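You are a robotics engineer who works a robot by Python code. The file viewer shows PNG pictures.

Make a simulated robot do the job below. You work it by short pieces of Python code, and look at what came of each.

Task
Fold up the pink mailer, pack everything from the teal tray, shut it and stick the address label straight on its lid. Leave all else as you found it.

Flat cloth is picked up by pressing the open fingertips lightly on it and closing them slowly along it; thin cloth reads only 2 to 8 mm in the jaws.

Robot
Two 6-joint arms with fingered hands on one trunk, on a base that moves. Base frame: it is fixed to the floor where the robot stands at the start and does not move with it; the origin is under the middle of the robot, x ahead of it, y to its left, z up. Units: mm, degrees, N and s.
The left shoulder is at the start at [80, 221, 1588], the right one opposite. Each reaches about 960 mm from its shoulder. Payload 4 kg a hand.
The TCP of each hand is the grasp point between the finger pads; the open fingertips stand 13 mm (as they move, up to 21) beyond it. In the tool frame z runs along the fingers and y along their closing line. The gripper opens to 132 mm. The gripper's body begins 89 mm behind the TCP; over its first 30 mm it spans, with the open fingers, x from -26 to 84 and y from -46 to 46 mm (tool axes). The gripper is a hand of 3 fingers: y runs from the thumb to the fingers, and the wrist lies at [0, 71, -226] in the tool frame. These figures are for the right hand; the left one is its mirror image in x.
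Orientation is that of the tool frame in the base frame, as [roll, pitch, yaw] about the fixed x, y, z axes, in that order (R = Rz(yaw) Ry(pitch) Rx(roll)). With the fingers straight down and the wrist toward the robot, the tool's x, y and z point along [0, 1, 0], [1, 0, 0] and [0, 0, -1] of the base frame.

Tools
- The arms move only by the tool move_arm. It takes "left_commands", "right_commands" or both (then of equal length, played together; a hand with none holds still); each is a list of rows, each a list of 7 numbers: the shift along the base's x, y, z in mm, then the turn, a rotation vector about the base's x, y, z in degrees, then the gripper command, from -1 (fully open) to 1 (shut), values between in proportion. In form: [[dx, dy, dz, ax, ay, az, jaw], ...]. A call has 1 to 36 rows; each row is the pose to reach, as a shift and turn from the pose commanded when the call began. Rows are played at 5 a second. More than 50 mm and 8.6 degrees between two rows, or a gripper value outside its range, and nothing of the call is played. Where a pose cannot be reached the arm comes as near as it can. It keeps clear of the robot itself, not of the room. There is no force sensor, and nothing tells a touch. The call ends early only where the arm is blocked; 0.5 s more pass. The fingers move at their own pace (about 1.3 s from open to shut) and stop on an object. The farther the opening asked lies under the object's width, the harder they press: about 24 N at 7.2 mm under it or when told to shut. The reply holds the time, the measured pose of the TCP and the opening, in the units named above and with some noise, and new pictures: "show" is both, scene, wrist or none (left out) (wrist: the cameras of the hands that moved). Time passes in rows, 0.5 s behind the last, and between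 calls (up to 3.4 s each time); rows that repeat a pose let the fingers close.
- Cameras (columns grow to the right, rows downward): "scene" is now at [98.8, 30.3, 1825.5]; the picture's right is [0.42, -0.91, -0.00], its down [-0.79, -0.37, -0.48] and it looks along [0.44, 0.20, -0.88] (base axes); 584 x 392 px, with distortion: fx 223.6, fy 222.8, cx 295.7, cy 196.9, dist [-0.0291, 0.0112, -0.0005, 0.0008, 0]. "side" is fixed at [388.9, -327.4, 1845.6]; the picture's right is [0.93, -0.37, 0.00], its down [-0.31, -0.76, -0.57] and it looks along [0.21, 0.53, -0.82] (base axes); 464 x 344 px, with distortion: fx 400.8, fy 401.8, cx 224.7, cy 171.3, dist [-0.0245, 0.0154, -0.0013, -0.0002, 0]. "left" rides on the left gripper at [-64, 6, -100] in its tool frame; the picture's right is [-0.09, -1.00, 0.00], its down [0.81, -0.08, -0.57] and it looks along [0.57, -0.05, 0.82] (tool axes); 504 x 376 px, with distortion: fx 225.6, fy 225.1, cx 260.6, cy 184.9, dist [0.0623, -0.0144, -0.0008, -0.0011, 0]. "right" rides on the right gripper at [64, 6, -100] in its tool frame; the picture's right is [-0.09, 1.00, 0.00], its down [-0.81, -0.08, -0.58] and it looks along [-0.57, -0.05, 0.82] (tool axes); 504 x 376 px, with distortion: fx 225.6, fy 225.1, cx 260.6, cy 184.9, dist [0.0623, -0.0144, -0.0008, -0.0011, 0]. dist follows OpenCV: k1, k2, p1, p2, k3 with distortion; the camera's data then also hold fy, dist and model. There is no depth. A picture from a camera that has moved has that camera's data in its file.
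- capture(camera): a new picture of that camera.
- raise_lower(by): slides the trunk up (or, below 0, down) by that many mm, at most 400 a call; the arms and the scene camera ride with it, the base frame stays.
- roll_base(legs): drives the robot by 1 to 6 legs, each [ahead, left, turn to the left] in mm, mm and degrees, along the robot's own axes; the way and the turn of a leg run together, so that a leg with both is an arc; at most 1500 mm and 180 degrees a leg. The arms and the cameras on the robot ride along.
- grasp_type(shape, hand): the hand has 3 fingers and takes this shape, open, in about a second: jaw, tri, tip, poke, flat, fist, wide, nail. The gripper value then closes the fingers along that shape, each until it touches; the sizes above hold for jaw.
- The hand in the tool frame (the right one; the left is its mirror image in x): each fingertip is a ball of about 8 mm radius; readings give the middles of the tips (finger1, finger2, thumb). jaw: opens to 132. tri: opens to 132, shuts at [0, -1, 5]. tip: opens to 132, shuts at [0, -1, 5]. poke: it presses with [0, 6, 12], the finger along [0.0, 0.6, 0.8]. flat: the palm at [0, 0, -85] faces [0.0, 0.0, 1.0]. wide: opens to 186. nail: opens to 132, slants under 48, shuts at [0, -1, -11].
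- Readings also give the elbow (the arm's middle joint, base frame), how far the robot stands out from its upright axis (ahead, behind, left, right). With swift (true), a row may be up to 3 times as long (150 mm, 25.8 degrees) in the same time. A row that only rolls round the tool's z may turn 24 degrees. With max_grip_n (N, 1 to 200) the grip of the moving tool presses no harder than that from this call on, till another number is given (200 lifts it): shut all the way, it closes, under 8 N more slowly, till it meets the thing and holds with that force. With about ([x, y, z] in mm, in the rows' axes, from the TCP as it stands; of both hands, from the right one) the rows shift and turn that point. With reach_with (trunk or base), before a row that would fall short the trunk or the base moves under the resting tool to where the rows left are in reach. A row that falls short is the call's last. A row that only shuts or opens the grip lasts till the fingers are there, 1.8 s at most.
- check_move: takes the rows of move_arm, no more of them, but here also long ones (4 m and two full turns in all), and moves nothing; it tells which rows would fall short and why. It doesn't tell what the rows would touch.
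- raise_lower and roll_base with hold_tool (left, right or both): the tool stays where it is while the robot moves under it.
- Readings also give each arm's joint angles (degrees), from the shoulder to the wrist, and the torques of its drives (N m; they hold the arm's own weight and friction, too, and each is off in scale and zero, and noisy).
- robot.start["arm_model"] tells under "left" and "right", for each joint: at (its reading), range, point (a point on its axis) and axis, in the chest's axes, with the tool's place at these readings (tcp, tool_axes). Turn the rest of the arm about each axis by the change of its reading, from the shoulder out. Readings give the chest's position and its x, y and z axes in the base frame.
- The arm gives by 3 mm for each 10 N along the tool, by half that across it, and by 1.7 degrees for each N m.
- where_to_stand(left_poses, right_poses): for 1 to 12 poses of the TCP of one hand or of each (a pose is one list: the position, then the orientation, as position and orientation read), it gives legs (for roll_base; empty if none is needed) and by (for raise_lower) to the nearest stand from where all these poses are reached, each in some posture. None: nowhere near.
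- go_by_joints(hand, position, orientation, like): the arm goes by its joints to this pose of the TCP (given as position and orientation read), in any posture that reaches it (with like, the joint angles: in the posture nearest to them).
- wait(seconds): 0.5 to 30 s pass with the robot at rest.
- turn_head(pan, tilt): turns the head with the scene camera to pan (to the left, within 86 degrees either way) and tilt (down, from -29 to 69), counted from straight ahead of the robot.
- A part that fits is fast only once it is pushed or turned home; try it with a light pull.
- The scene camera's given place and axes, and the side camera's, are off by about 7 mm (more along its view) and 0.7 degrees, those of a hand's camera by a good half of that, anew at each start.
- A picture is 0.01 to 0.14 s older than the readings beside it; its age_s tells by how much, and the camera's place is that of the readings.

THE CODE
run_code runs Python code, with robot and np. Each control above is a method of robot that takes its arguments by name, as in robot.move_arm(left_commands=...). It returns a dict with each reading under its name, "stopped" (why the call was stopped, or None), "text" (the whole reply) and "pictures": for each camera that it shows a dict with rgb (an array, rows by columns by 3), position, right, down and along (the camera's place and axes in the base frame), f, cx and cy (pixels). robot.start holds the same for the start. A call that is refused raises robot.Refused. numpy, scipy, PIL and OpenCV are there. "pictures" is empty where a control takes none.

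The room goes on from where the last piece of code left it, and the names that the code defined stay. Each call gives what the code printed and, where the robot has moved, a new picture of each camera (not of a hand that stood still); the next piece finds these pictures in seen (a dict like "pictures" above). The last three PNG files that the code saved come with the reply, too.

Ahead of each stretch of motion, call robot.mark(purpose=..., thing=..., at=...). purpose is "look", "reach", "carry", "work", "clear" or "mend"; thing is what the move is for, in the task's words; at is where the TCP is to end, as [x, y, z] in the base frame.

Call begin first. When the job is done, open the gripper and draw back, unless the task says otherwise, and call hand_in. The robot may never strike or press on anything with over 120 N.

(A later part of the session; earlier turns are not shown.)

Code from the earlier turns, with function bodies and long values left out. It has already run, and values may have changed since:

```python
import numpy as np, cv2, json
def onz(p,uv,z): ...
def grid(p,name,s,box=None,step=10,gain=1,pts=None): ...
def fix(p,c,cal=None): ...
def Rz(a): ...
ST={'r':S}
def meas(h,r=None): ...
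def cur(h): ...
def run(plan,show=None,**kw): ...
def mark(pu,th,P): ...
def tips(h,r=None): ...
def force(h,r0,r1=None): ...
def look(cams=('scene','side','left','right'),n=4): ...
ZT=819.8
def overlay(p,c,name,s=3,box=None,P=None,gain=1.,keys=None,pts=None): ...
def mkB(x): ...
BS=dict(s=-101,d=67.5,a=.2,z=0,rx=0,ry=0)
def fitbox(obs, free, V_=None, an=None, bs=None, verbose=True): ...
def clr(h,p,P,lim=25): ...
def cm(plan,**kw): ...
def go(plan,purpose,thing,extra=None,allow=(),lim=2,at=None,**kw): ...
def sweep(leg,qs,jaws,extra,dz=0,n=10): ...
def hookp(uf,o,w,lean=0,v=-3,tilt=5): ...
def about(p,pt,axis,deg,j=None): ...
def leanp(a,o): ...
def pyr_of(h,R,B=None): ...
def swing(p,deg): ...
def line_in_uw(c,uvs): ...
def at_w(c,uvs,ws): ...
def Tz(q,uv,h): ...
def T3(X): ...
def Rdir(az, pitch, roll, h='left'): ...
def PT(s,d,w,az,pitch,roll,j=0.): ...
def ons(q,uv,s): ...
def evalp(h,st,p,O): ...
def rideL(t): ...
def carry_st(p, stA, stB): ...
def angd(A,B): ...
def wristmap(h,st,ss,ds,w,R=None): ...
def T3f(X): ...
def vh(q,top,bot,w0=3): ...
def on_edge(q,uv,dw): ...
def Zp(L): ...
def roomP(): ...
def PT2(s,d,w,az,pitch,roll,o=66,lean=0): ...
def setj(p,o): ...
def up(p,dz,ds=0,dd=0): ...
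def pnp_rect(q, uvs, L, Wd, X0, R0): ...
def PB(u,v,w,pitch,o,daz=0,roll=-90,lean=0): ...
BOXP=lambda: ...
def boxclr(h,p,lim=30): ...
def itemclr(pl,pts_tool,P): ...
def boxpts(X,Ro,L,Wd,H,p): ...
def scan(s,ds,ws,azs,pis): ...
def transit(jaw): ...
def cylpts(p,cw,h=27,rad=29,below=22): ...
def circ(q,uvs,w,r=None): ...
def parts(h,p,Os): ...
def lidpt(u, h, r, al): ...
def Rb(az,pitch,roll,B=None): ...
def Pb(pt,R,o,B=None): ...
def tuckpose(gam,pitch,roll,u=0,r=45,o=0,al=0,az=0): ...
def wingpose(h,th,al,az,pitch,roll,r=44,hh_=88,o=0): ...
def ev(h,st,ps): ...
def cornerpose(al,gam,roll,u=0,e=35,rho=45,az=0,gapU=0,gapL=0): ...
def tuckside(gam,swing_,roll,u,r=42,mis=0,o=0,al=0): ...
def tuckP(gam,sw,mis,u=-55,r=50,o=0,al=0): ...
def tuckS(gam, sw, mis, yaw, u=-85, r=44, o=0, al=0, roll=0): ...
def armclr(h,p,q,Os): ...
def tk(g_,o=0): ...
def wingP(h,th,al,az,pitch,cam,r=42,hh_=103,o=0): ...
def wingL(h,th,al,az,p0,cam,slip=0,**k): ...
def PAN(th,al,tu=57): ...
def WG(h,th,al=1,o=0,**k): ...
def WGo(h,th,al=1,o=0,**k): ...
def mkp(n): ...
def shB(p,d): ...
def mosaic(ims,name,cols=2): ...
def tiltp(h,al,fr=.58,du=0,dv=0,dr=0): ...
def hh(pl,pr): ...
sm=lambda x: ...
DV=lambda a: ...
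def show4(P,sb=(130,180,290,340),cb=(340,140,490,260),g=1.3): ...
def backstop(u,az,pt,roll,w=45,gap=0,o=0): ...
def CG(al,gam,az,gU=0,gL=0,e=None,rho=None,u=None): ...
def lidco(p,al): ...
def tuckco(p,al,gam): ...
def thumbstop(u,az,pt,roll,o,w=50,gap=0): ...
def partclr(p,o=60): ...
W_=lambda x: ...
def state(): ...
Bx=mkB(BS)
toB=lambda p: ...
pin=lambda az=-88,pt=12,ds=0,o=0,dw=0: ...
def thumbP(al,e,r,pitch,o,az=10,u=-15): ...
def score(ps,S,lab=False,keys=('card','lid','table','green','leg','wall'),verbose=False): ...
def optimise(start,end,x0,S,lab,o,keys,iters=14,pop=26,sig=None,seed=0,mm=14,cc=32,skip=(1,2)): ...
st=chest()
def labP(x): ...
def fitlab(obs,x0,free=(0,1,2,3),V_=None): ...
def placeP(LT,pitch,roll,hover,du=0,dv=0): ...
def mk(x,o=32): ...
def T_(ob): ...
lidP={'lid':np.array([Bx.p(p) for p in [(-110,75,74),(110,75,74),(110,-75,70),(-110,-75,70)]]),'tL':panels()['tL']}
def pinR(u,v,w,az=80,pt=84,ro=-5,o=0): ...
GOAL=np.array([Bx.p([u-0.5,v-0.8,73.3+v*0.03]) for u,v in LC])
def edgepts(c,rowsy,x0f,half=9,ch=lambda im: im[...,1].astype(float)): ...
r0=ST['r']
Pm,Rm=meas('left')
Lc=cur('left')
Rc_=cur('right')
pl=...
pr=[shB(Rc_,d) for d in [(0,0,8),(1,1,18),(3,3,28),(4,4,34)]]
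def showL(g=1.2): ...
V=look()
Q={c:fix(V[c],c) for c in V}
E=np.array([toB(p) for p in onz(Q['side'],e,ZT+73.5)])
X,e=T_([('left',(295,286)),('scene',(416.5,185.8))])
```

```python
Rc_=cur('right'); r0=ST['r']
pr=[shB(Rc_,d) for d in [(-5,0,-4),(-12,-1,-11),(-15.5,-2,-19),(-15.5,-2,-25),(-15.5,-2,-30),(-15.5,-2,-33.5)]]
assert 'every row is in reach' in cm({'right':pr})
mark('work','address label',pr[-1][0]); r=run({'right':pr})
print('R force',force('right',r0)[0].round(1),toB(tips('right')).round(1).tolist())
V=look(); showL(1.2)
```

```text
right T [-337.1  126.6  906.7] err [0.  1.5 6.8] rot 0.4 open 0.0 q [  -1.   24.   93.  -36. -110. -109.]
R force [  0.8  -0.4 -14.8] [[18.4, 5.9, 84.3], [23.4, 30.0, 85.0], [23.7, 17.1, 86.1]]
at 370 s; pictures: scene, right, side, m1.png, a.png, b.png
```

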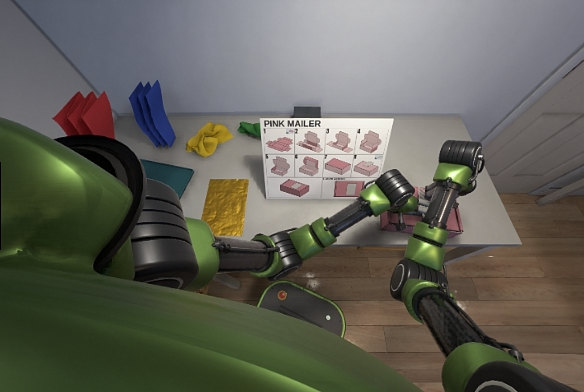

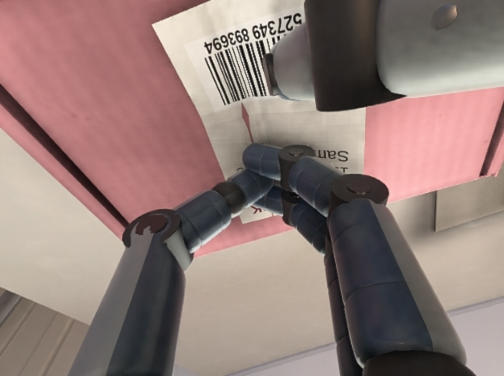

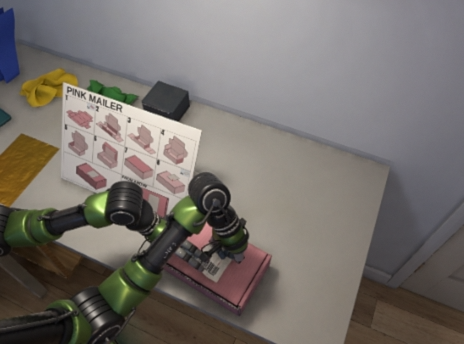

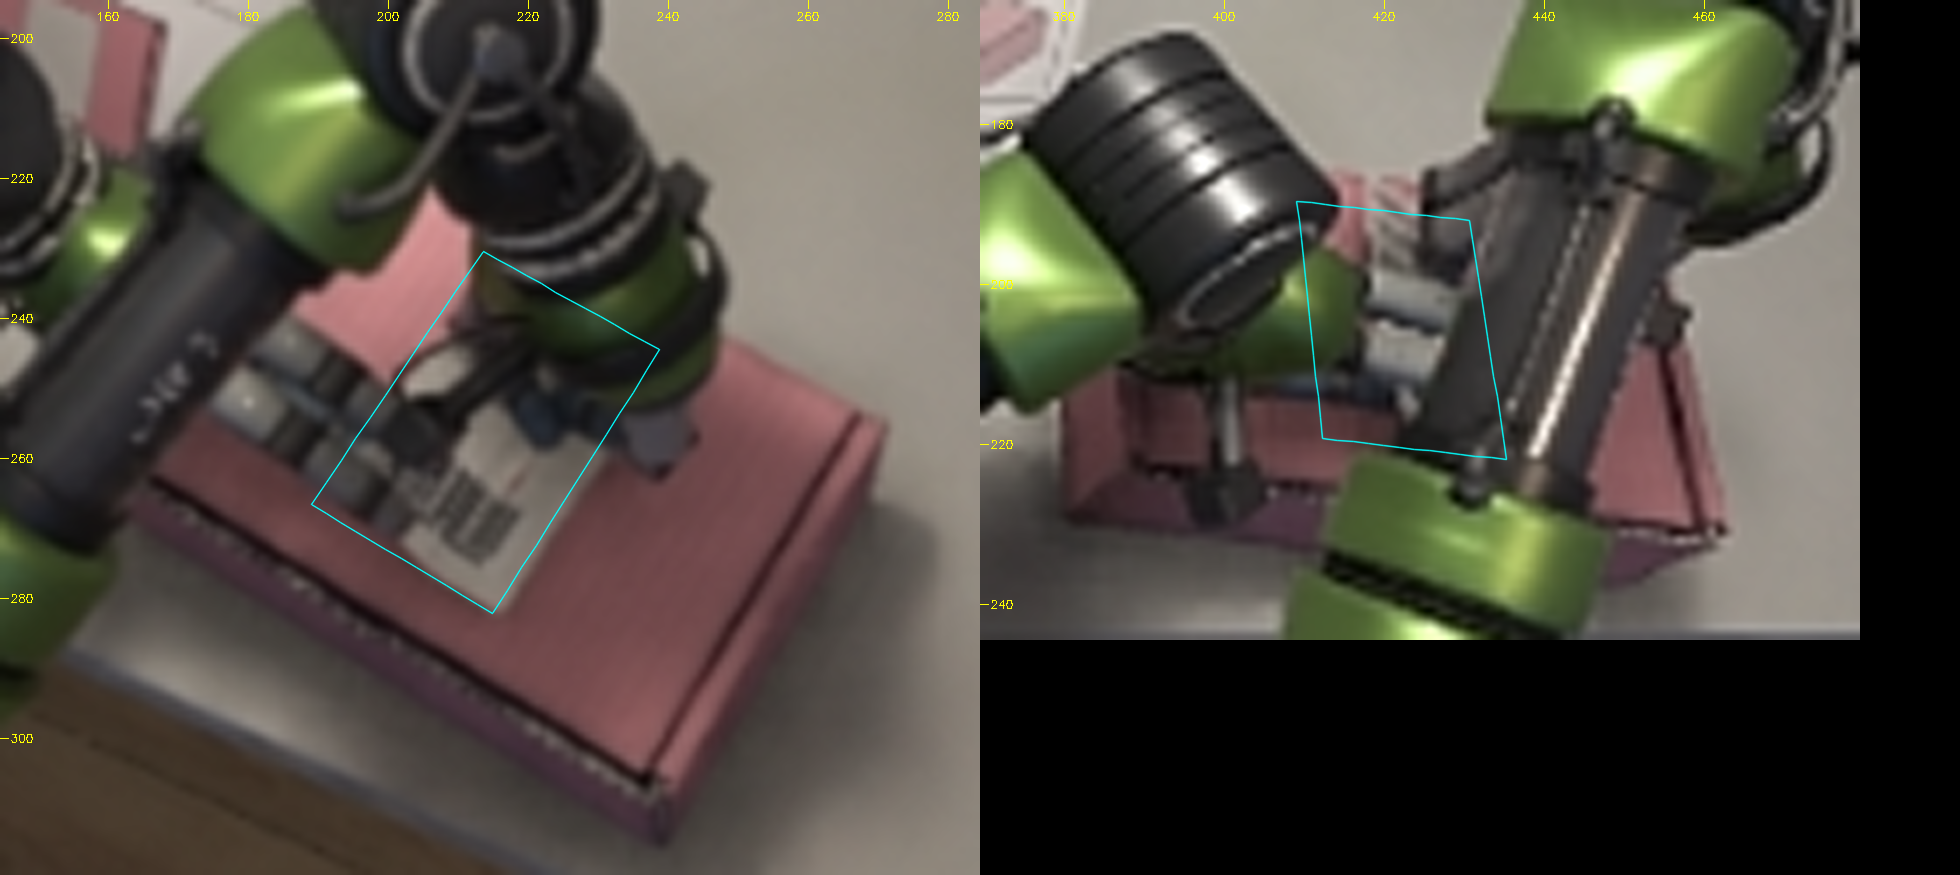

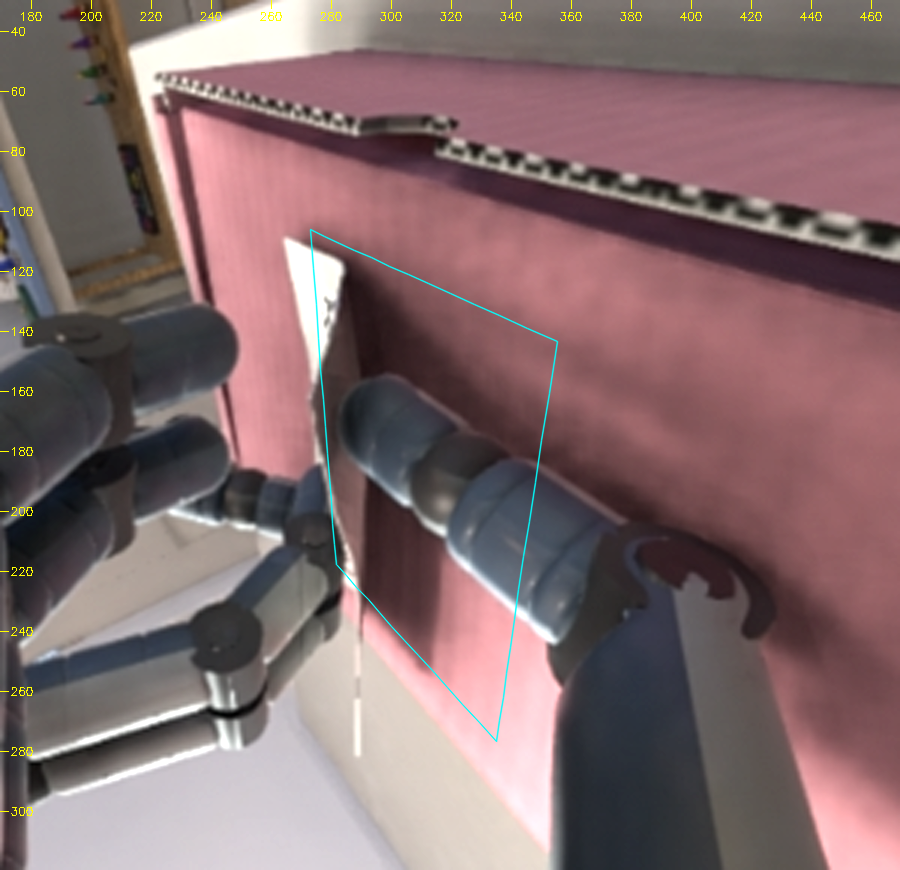

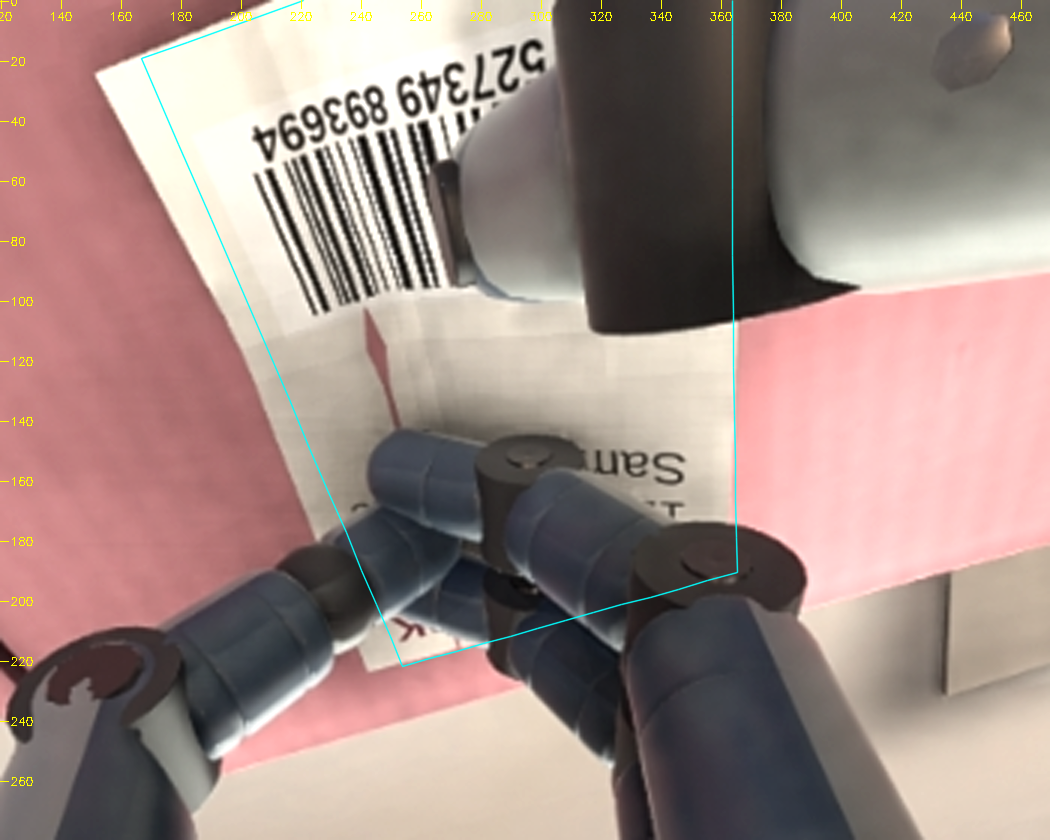

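```python
Lc=cur('left'); r0=ST['r']; Lpeel=Lc
pl=[shB(Lc,np.array([-.6,-.8,0])*d) for d in (1.5,4,7,10,12.5,14)]
assert 'every row is in reach' in cm({'left':pl})
mark('clear','address label',pl[-1][0]); r=run({'left':pl})
print('L force',force('left',r0)[0].round(1),toB(tips('left')).round(1).tolist(),r['left_fingertips'],'R',force('right',r0)[0].round(1))
V=look(); showL(1.2)
```

```text
left T [-390.7   61.4  928.6] err [ 2.2  1.3 -0.2] rot 0.1 open 18.1 q [-40.  17.  98.   3. -90. -39.]
L force [-5.2 -5.8  1.9] [[-9.7, -70.0, 117.8], [-8.2, -46.6, 123.2], [-26.1, -50.4, 91.6]] [[-12.5, 16.7, 5.3], [11.5, 16.7, 5.2], [-0.4, -17.8, 4.0]] R [ 0.6  1.7 -0.8]
at 372 s; pictures: scene, left, side, m1.png, a.png, b.png
```

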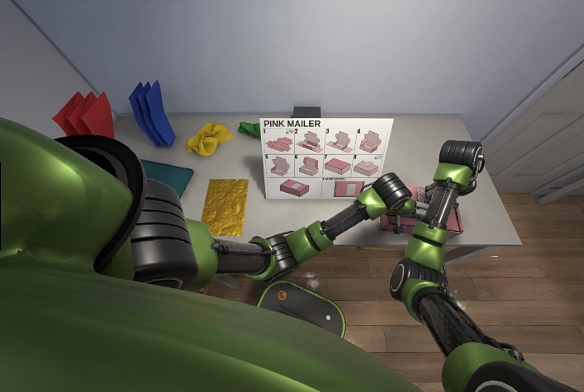

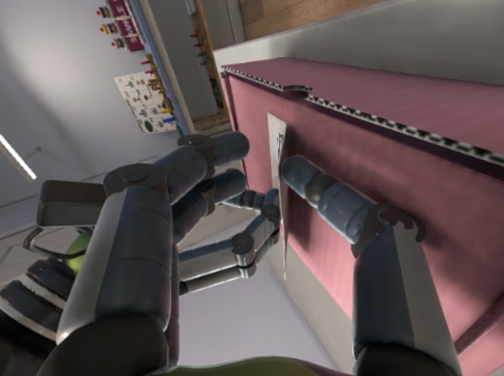

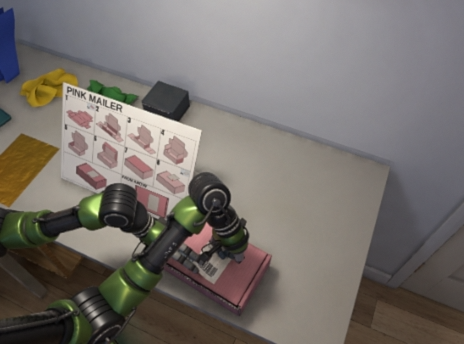

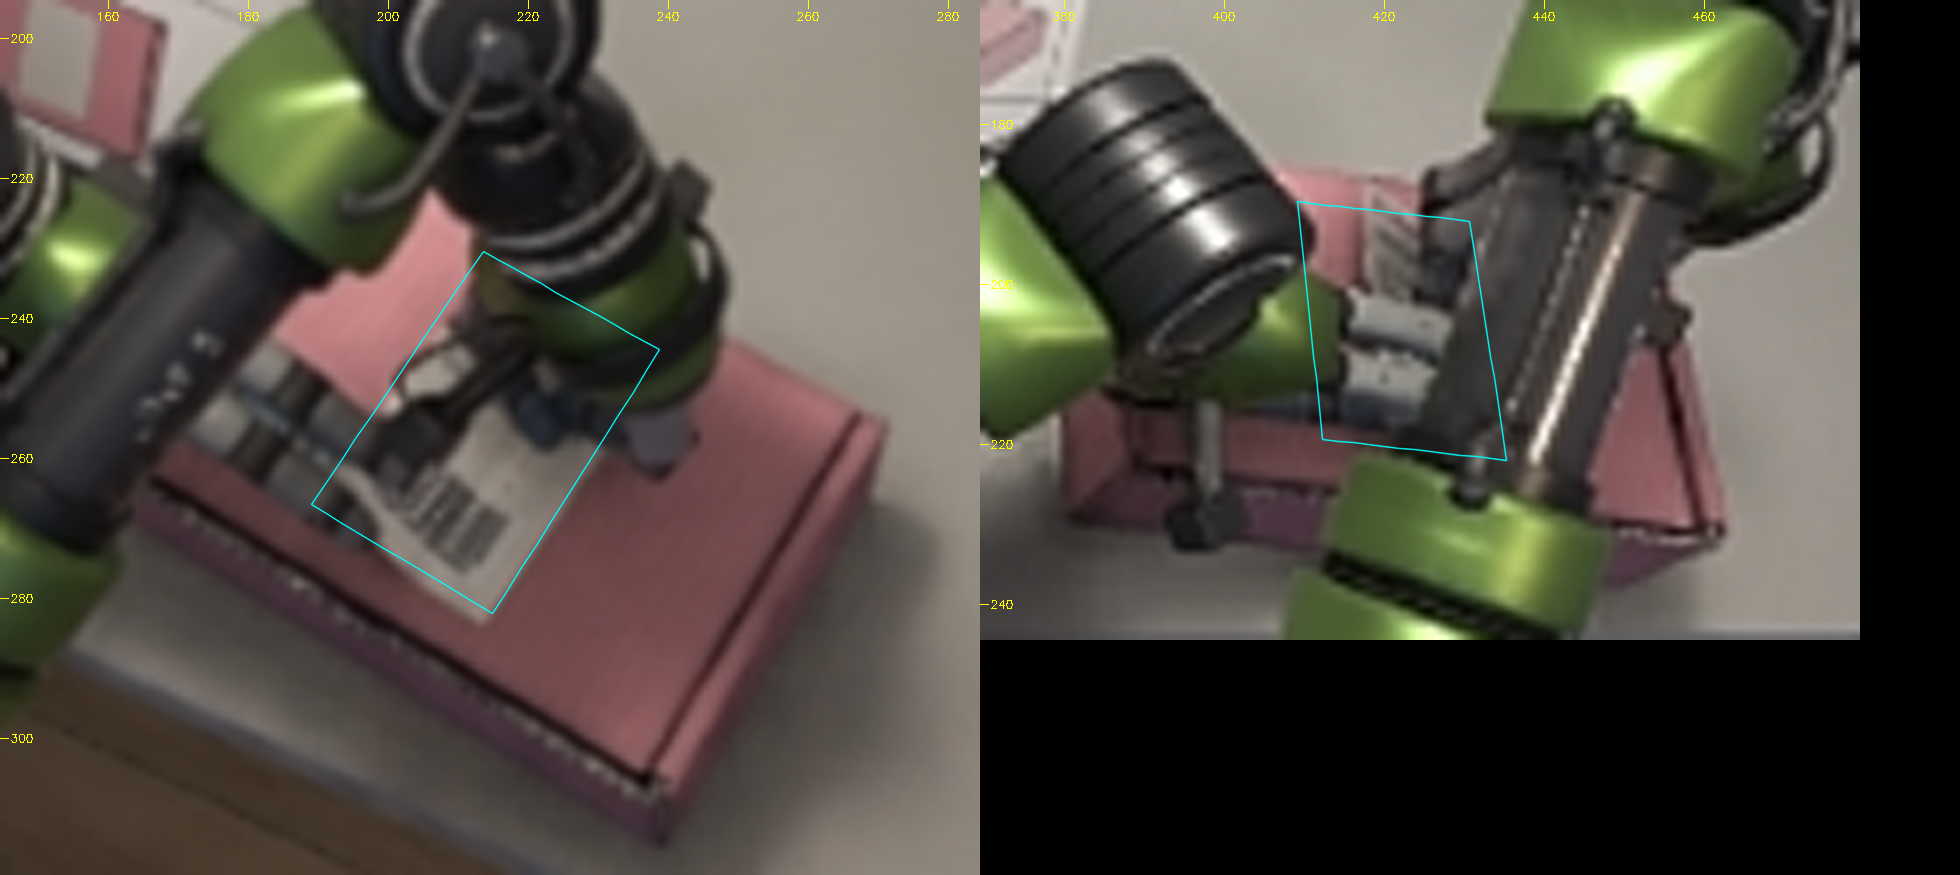

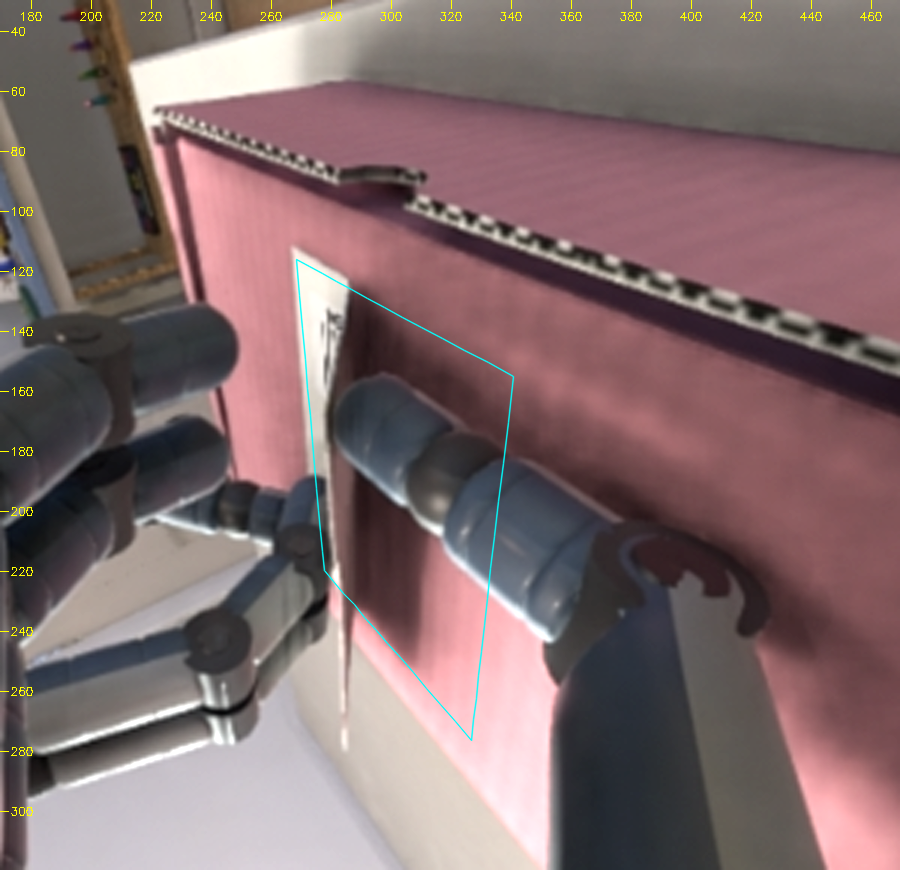

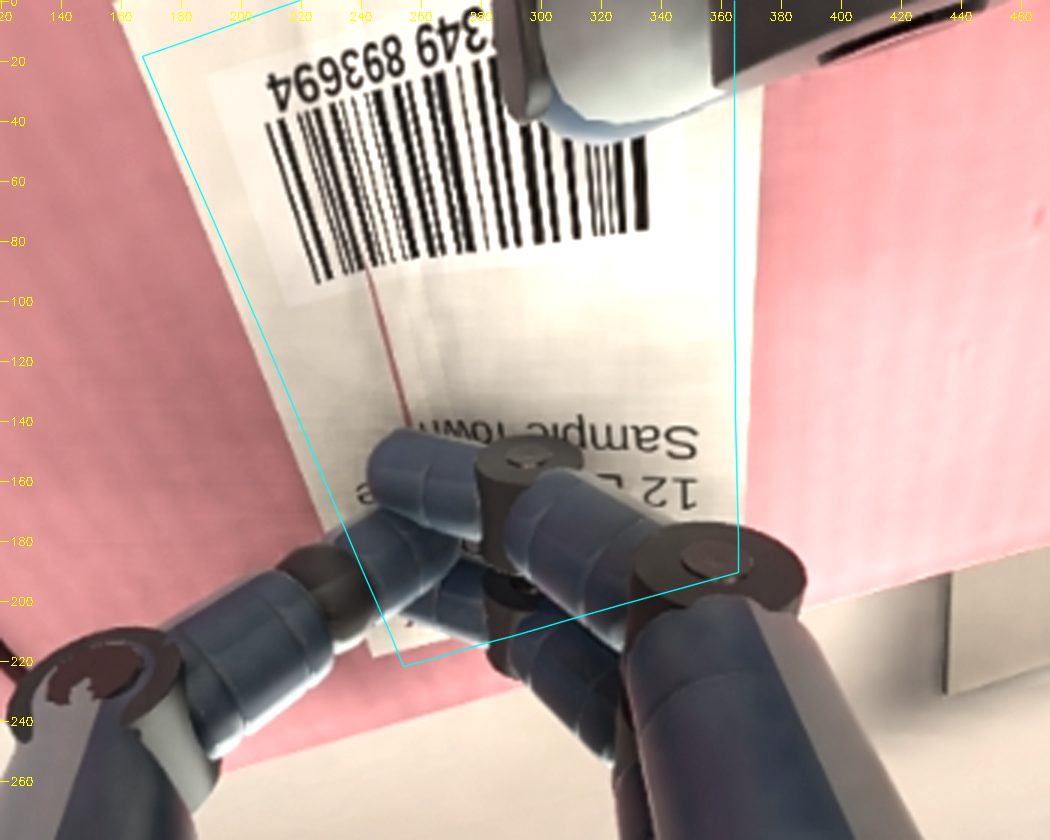

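```python
Vten=V; r0=ST['r']
pl=[shB(Lpeel,np.array([-.6,-.8,0])*d) for d in (12,8,4,2)]
mark('mend','address label',pl[-1][0]); r=run({'left':pl})
print('L force',force('left',r0)[0].round(1),toB(tips('left')).round(1).tolist(),r['left_fingertips'],'R',force('right',r0)[0].round(1))
V=look(); showL(1.2)
```

```text
left T [-384.9   68.6  930.4] err [-0.6  2.1  1.6] rot 0.2 open 18.1 q [-39.  18.  96.   4. -90. -40.]
L force [13.6  9.9 -6.8] [[-4.9, -62.1, 119.7], [-3.3, -38.8, 125.0], [-21.8, -42.5, 95.1]] [[-12.5, 16.7, 5.3], [11.5, 16.7, 5.2], [0.0, -16.6, 2.7]] R [-2.2 -2.1  1.7]
at 373 s; pictures: scene, left, side, m1.png, a.png, b.png
```

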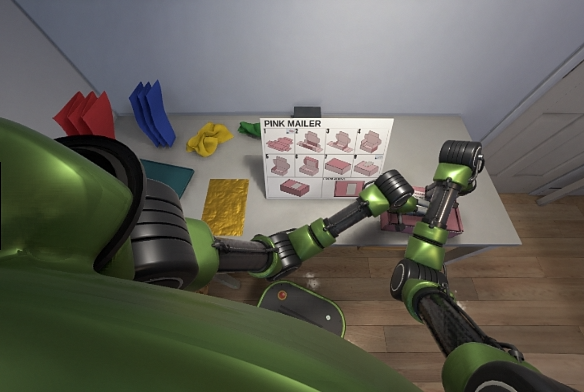

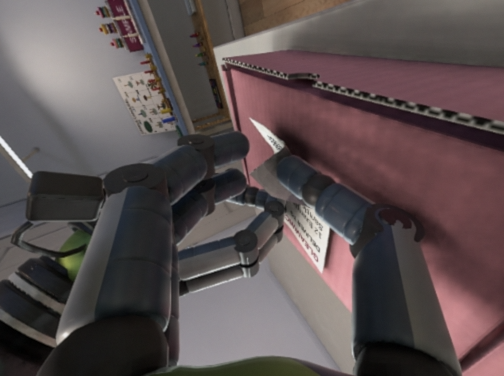

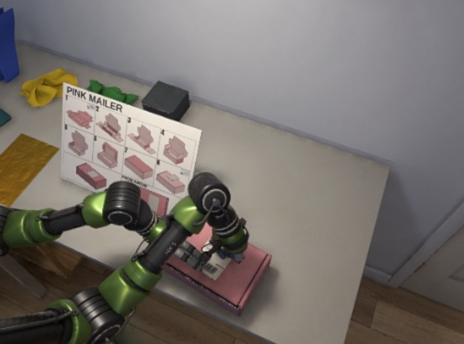

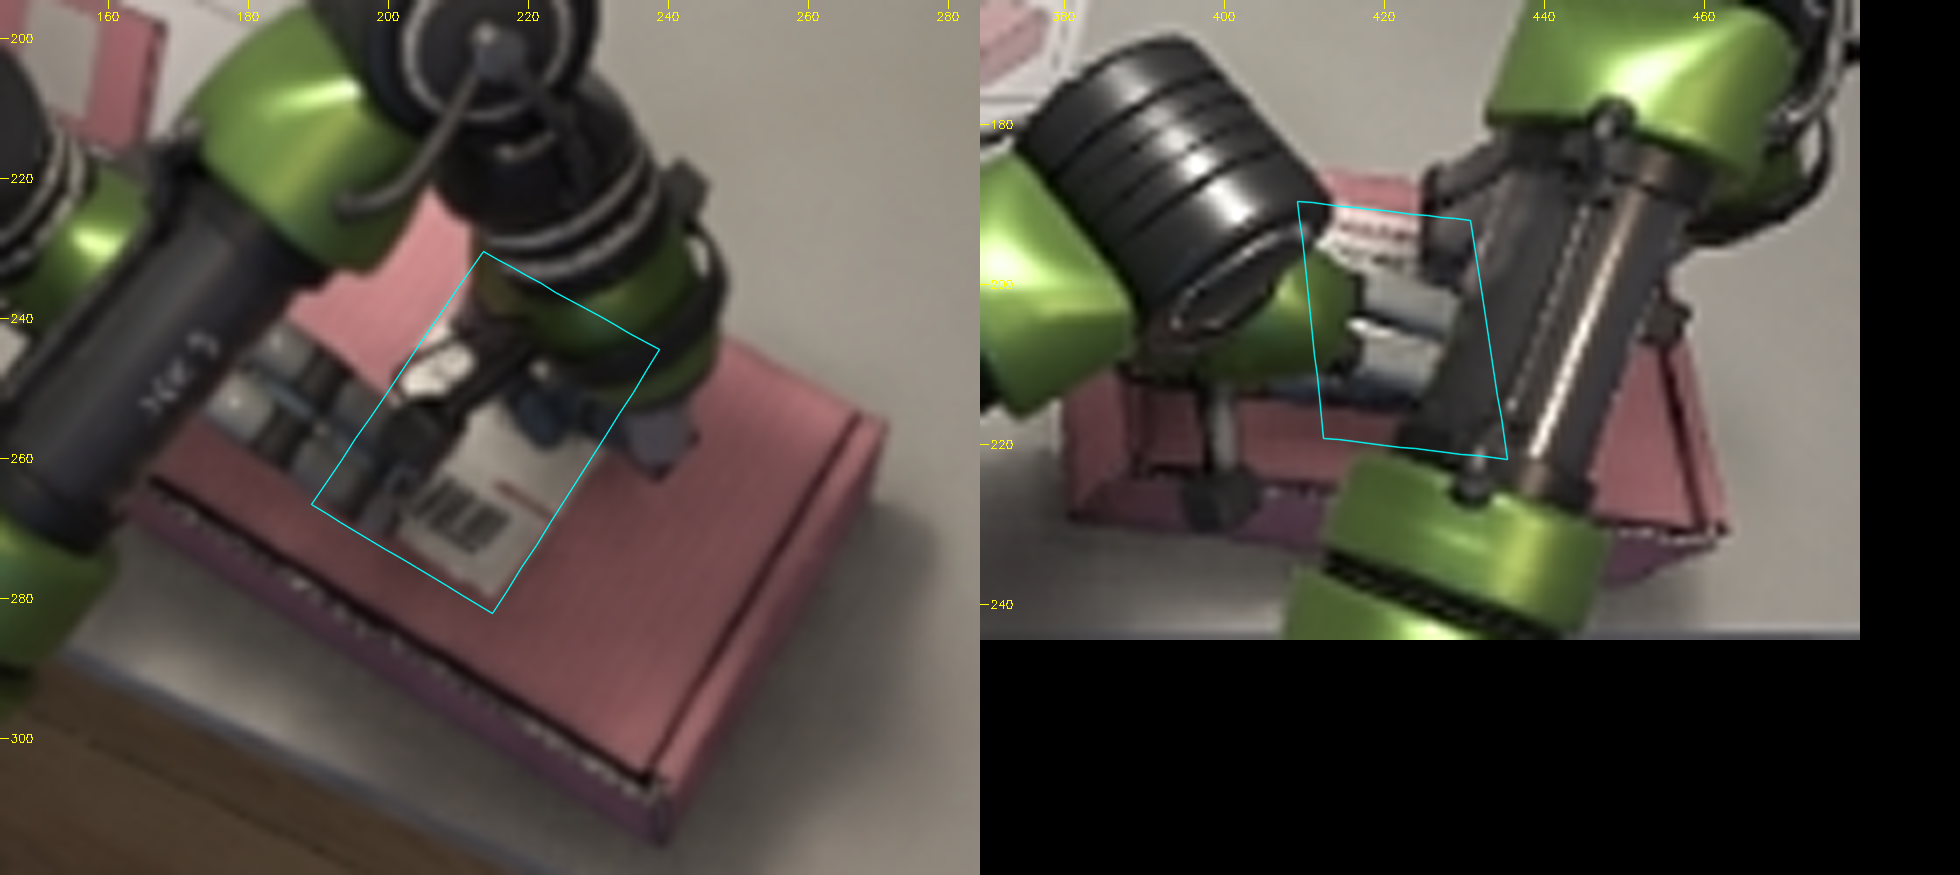

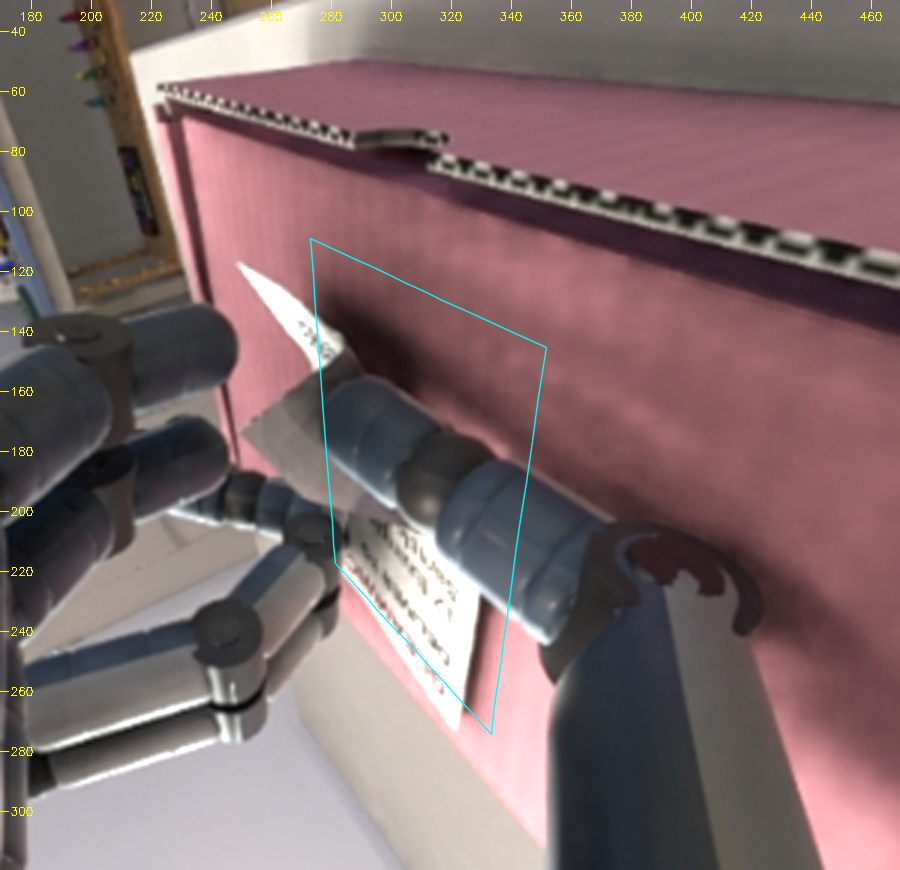

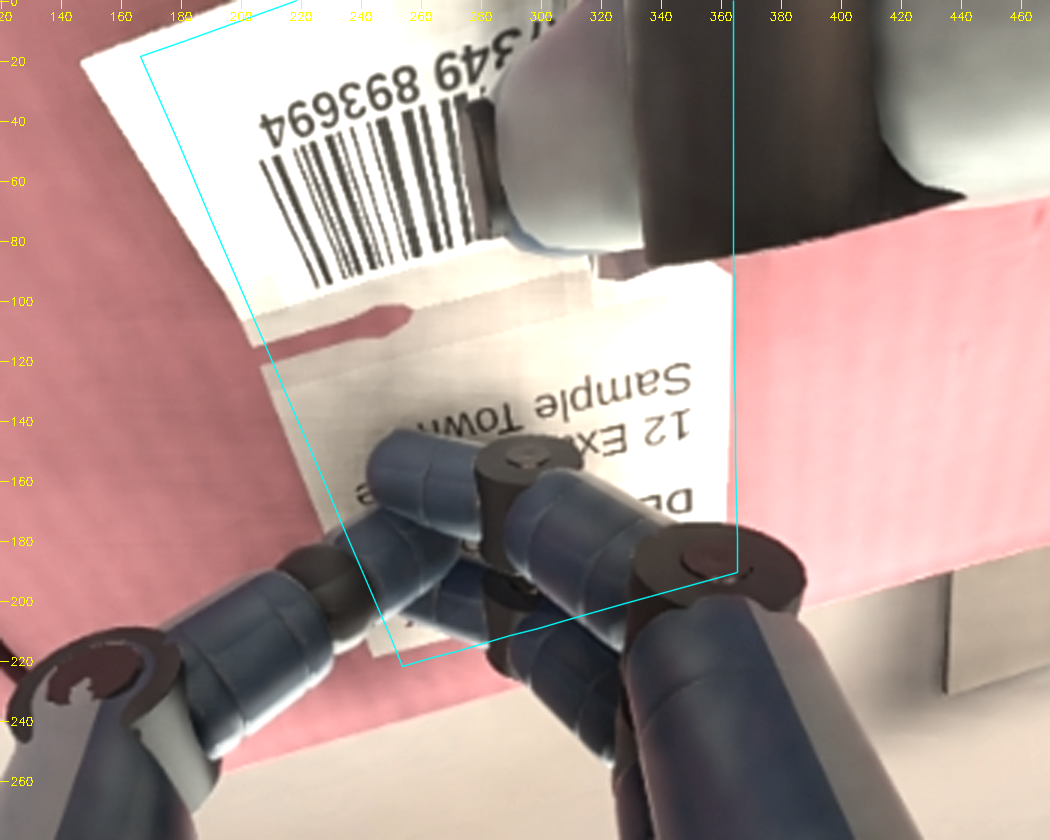

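```python
Vp=V; Rc_=cur('right'); r0=ST['r']; Rpress=Rc_
tc=np.mean(tips('right'),axis=0); tc[2]-=6
def Rtap(du,dv,dw,lean=0,o=None):
    p=about(Rpress,tc,Bx.R[:,1],lean); p=shB(p,[du,dv,dw]); return p if o is None else setj(p,o)
pr=[Rtap(0,0,6),Rtap(-1,1,12,1),Rtap(-5,5,16,2.5),Rtap(-8,8,17,3.5)]
print(ev('right',st,pr)[0],[hh(cur('left'),p)[0] for p in pr],(Bx.R.T@pr[-1][1][:,2]).round(2))
assert 'every row is in reach' in cm({'right':pr})
mark('work','address label',pr[-1][0]); r=run({'right':pr})
print(toB(tips('right')).round(1).tolist())
V=look(); showL(1.1)
```

```text
[5, 4, 3, 3] [12, 14, 15, 16] [-0.2  0.  -1. ]
right T [-342.9  135.1  917.9] err [0.4 0.4 1.1] rot 0.4 open 0.0 q [  -1.   27.   93.  -33. -112. -110.]
[[12.0, 13.6, 95.2], [16.3, 36.6, 95.9], [16.8, 24.7, 97.3]]
at 375 s; pictures: scene, right, side, m1.png, a.png, b.png
```

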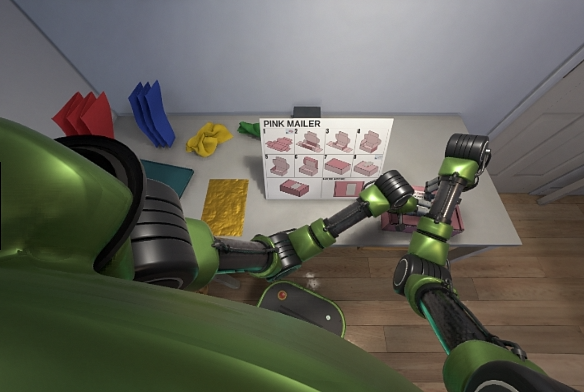

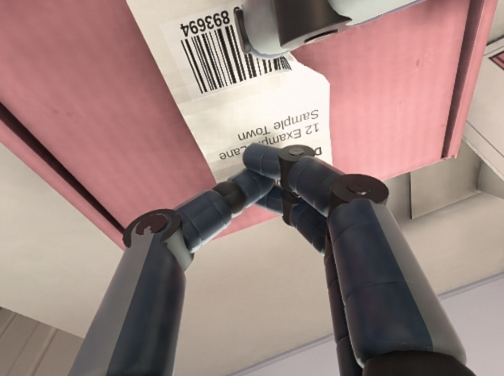

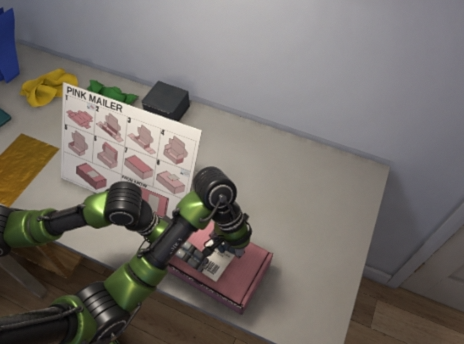

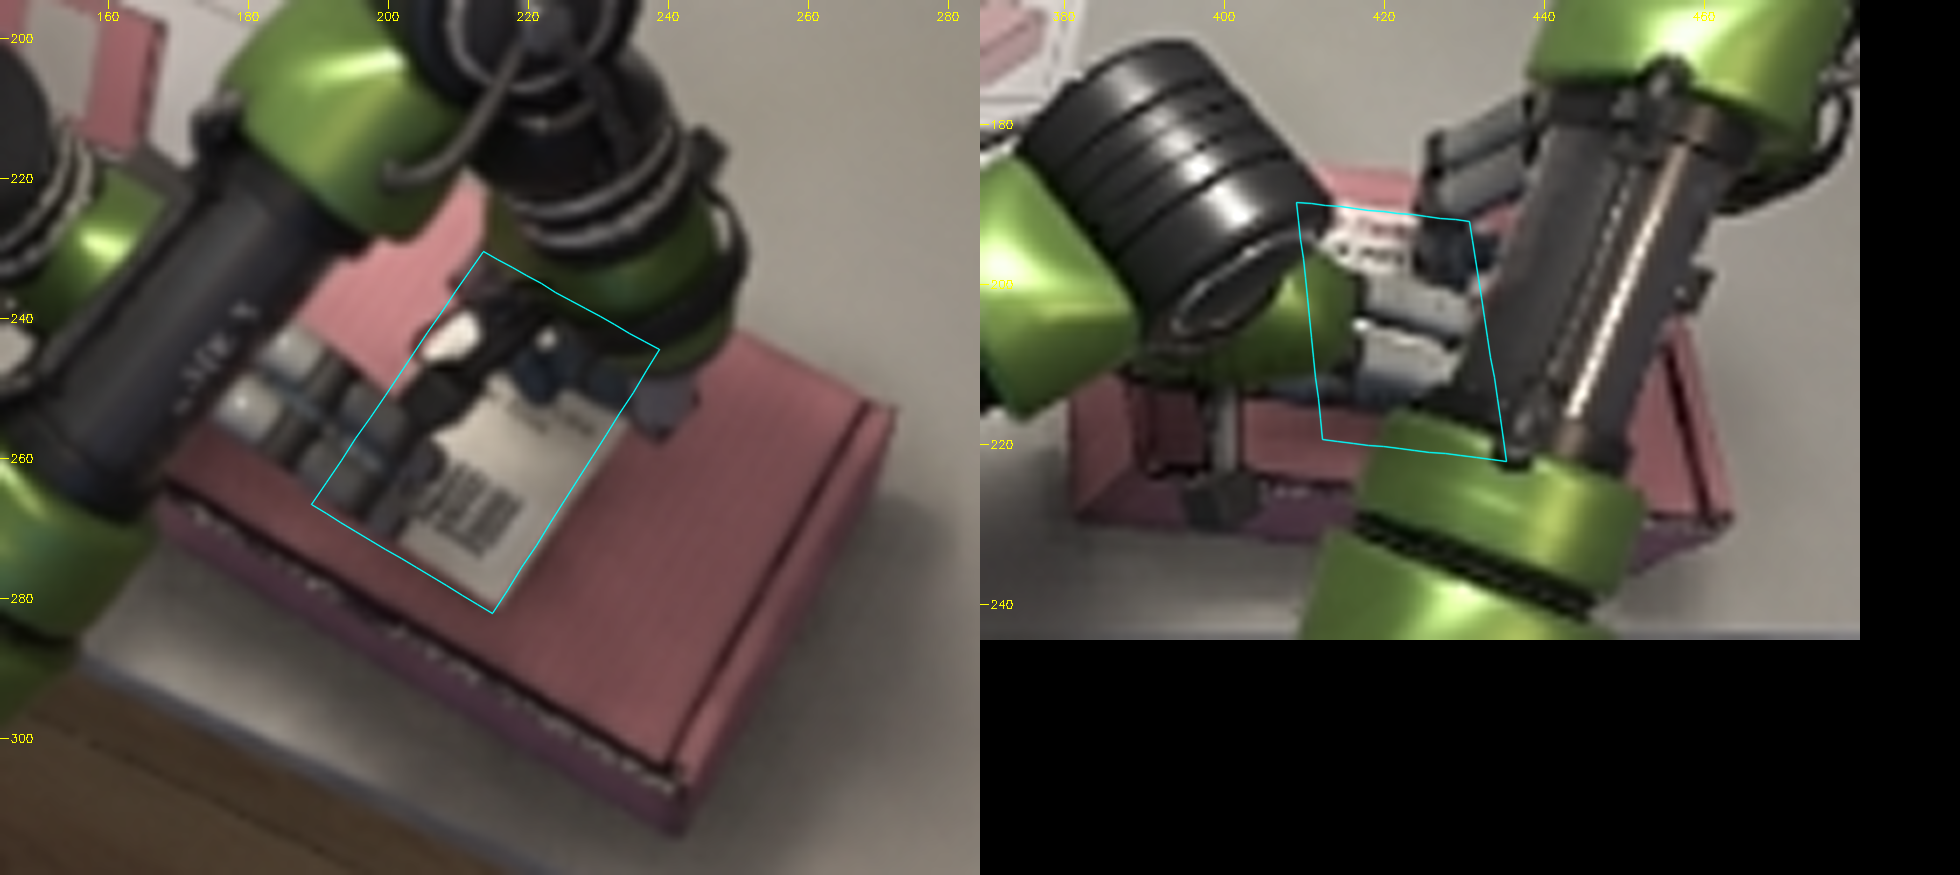

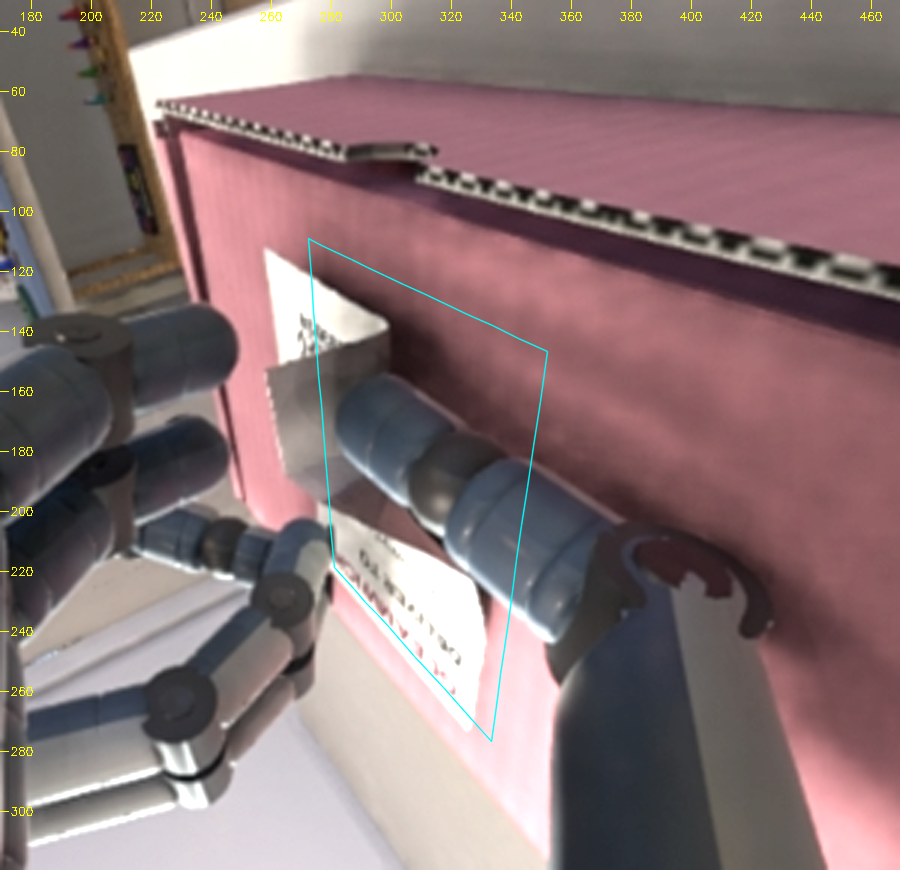

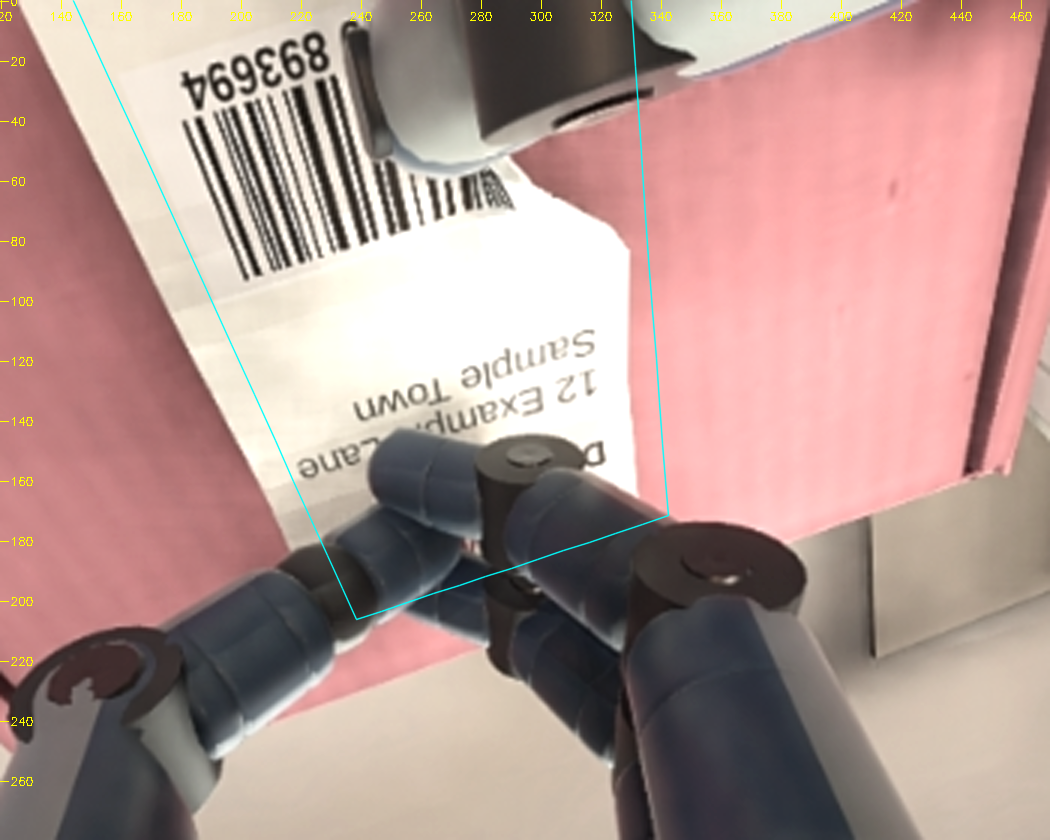

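```python
Q={c:fix(V[c],c) for c in V}
grid(V['side'],'g1.png',9,(150,200,280,320),10,1.3)
obs=[('side','lid',1,(267.7,251.3)),('side','lid',2,(239.3,303.5)),('right','lid',0,(441.5,158)),('left','lid',2,(229.5,72)),('left','lid',(2,3),(400,108)),('right','lid',(0,1),(300,209))]
BSold=dict(BS); an,bs=fitbox(obs,['s','d','a'])
print(BS)
```

```text
{'s': '-361.4±2.2', 'd': '110.8±1.6', 'a': '-6.2±0.8'} rms 0.84 max 2.8
{'s': np.float64(-362.7016644001), 'd': 112.5, 'a': -7.3, 'z': 0, 'rx': 0, 'ry': 0}
at 375 s; pictures: g1.png
```

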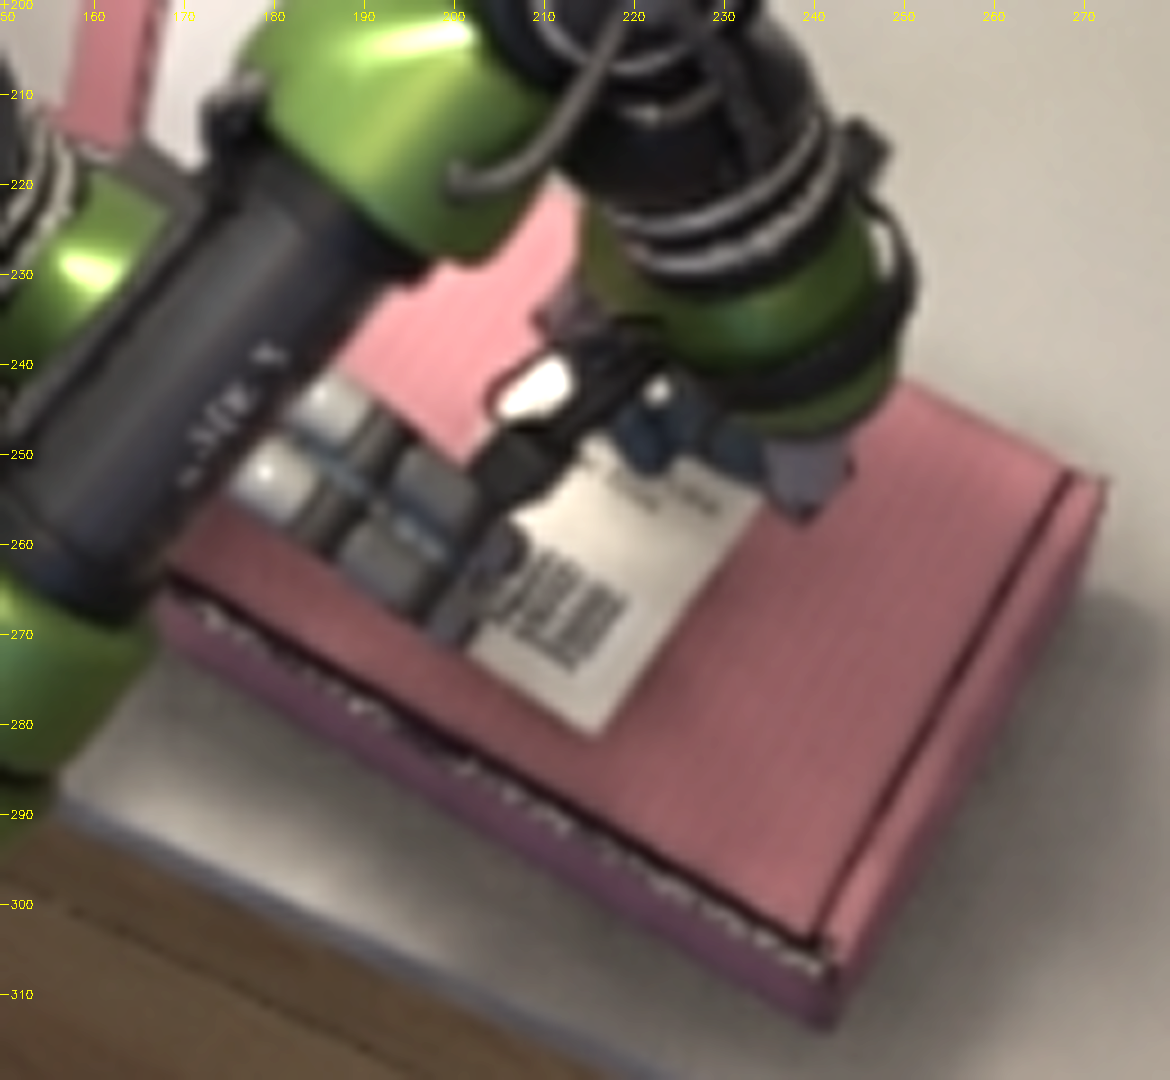

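```python
sh=Rz(BS['a'])@np.array([3.2,3.5,0]); BS.update(s=BS['s']+sh[0],d=BS['d']+sh[1],a=-6.3); Bx=mkB(BS); toB=lambda p:(np.array(p)-Bx.p([0,0,0]))@Bx.R
def lidplane(q,uvs,off=0):
    out=[]
    for uv in uvs:
        w=74.
        for _ in range(3): p=toB(onz(q,[uv],ZT+w)[0]); w=74.0+off+p[1]*0.027
        out.append(p)
    return np.array(out)
def line(c,rows_,f,half=6,ch=lambda im: im[...,1].astype(float)):
    E=lidplane(Q[c],edgepts(c,rows_,f,half,ch)); k=np.polyfit(E[:,1],E[:,0],1); print(E[:,:2].round(1).tolist(),'angle %.2f u0 %.1f'%(np.degrees(k[0]),k[1]))
line('right',[105,120,135,150,165,178],lambda y:186+(y-108)*.4)
line('right',[90,105,120,135,150,160],lambda y:330+(y-90)*.02)
line('right',[20,50,80,110,140],lambda y:459-(y-20)*.135,half=4)
line('right',[10,30,50,70,90],lambda y:131+(y-10)*.53)
print(lidplane(Q['right'],[(441.5,158),(300,209),(215,236)]).round(1))
print(toB(tips('left')).round(1).tolist(),toB(tips('right')).round(1).tolist())
```

```text
[[39.6, -21.4], [40.6, -13.8], [41.0, -5.2], [40.9, 4.4], [40.9, 14.8], [41.3, 24.5]] angle 1.63 u0 40.7
[[-37.7, -2.9], [-36.6, 5.0], [-35.5, 13.6], [-34.9, 23.1], [-34.7, 33.7], [-34.3, 41.2]] angle 4.26 u0 -37.0
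[[-106.9, -12.0], [-106.9, 1.2], [-109.1, 17.2], [-109.5, 34.9], [-109.8, 55.9]] angle -2.78 u0 -107.5
[[39.9, -59.9], [40.1, -53.3], [40.4, -46.0], [40.6, -38.1], [40.9, -29.2]] angle 1.86 u0 41.9
[[-110.9   70.6   75.9]
 [  -5.9   73.4   76. ]
 [  60.4   71.1   75.9]]
[[-7.2, -64.2, 117.8], [-5.3, -40.9, 123.1], [-23.4, -44.4, 90.2]] [[9.0, 10.0, 95.2], [13.7, 32.9, 95.9], [14.0, 21.0, 97.3]]
at 375 s; pictures: none, as the robot has not moved
```

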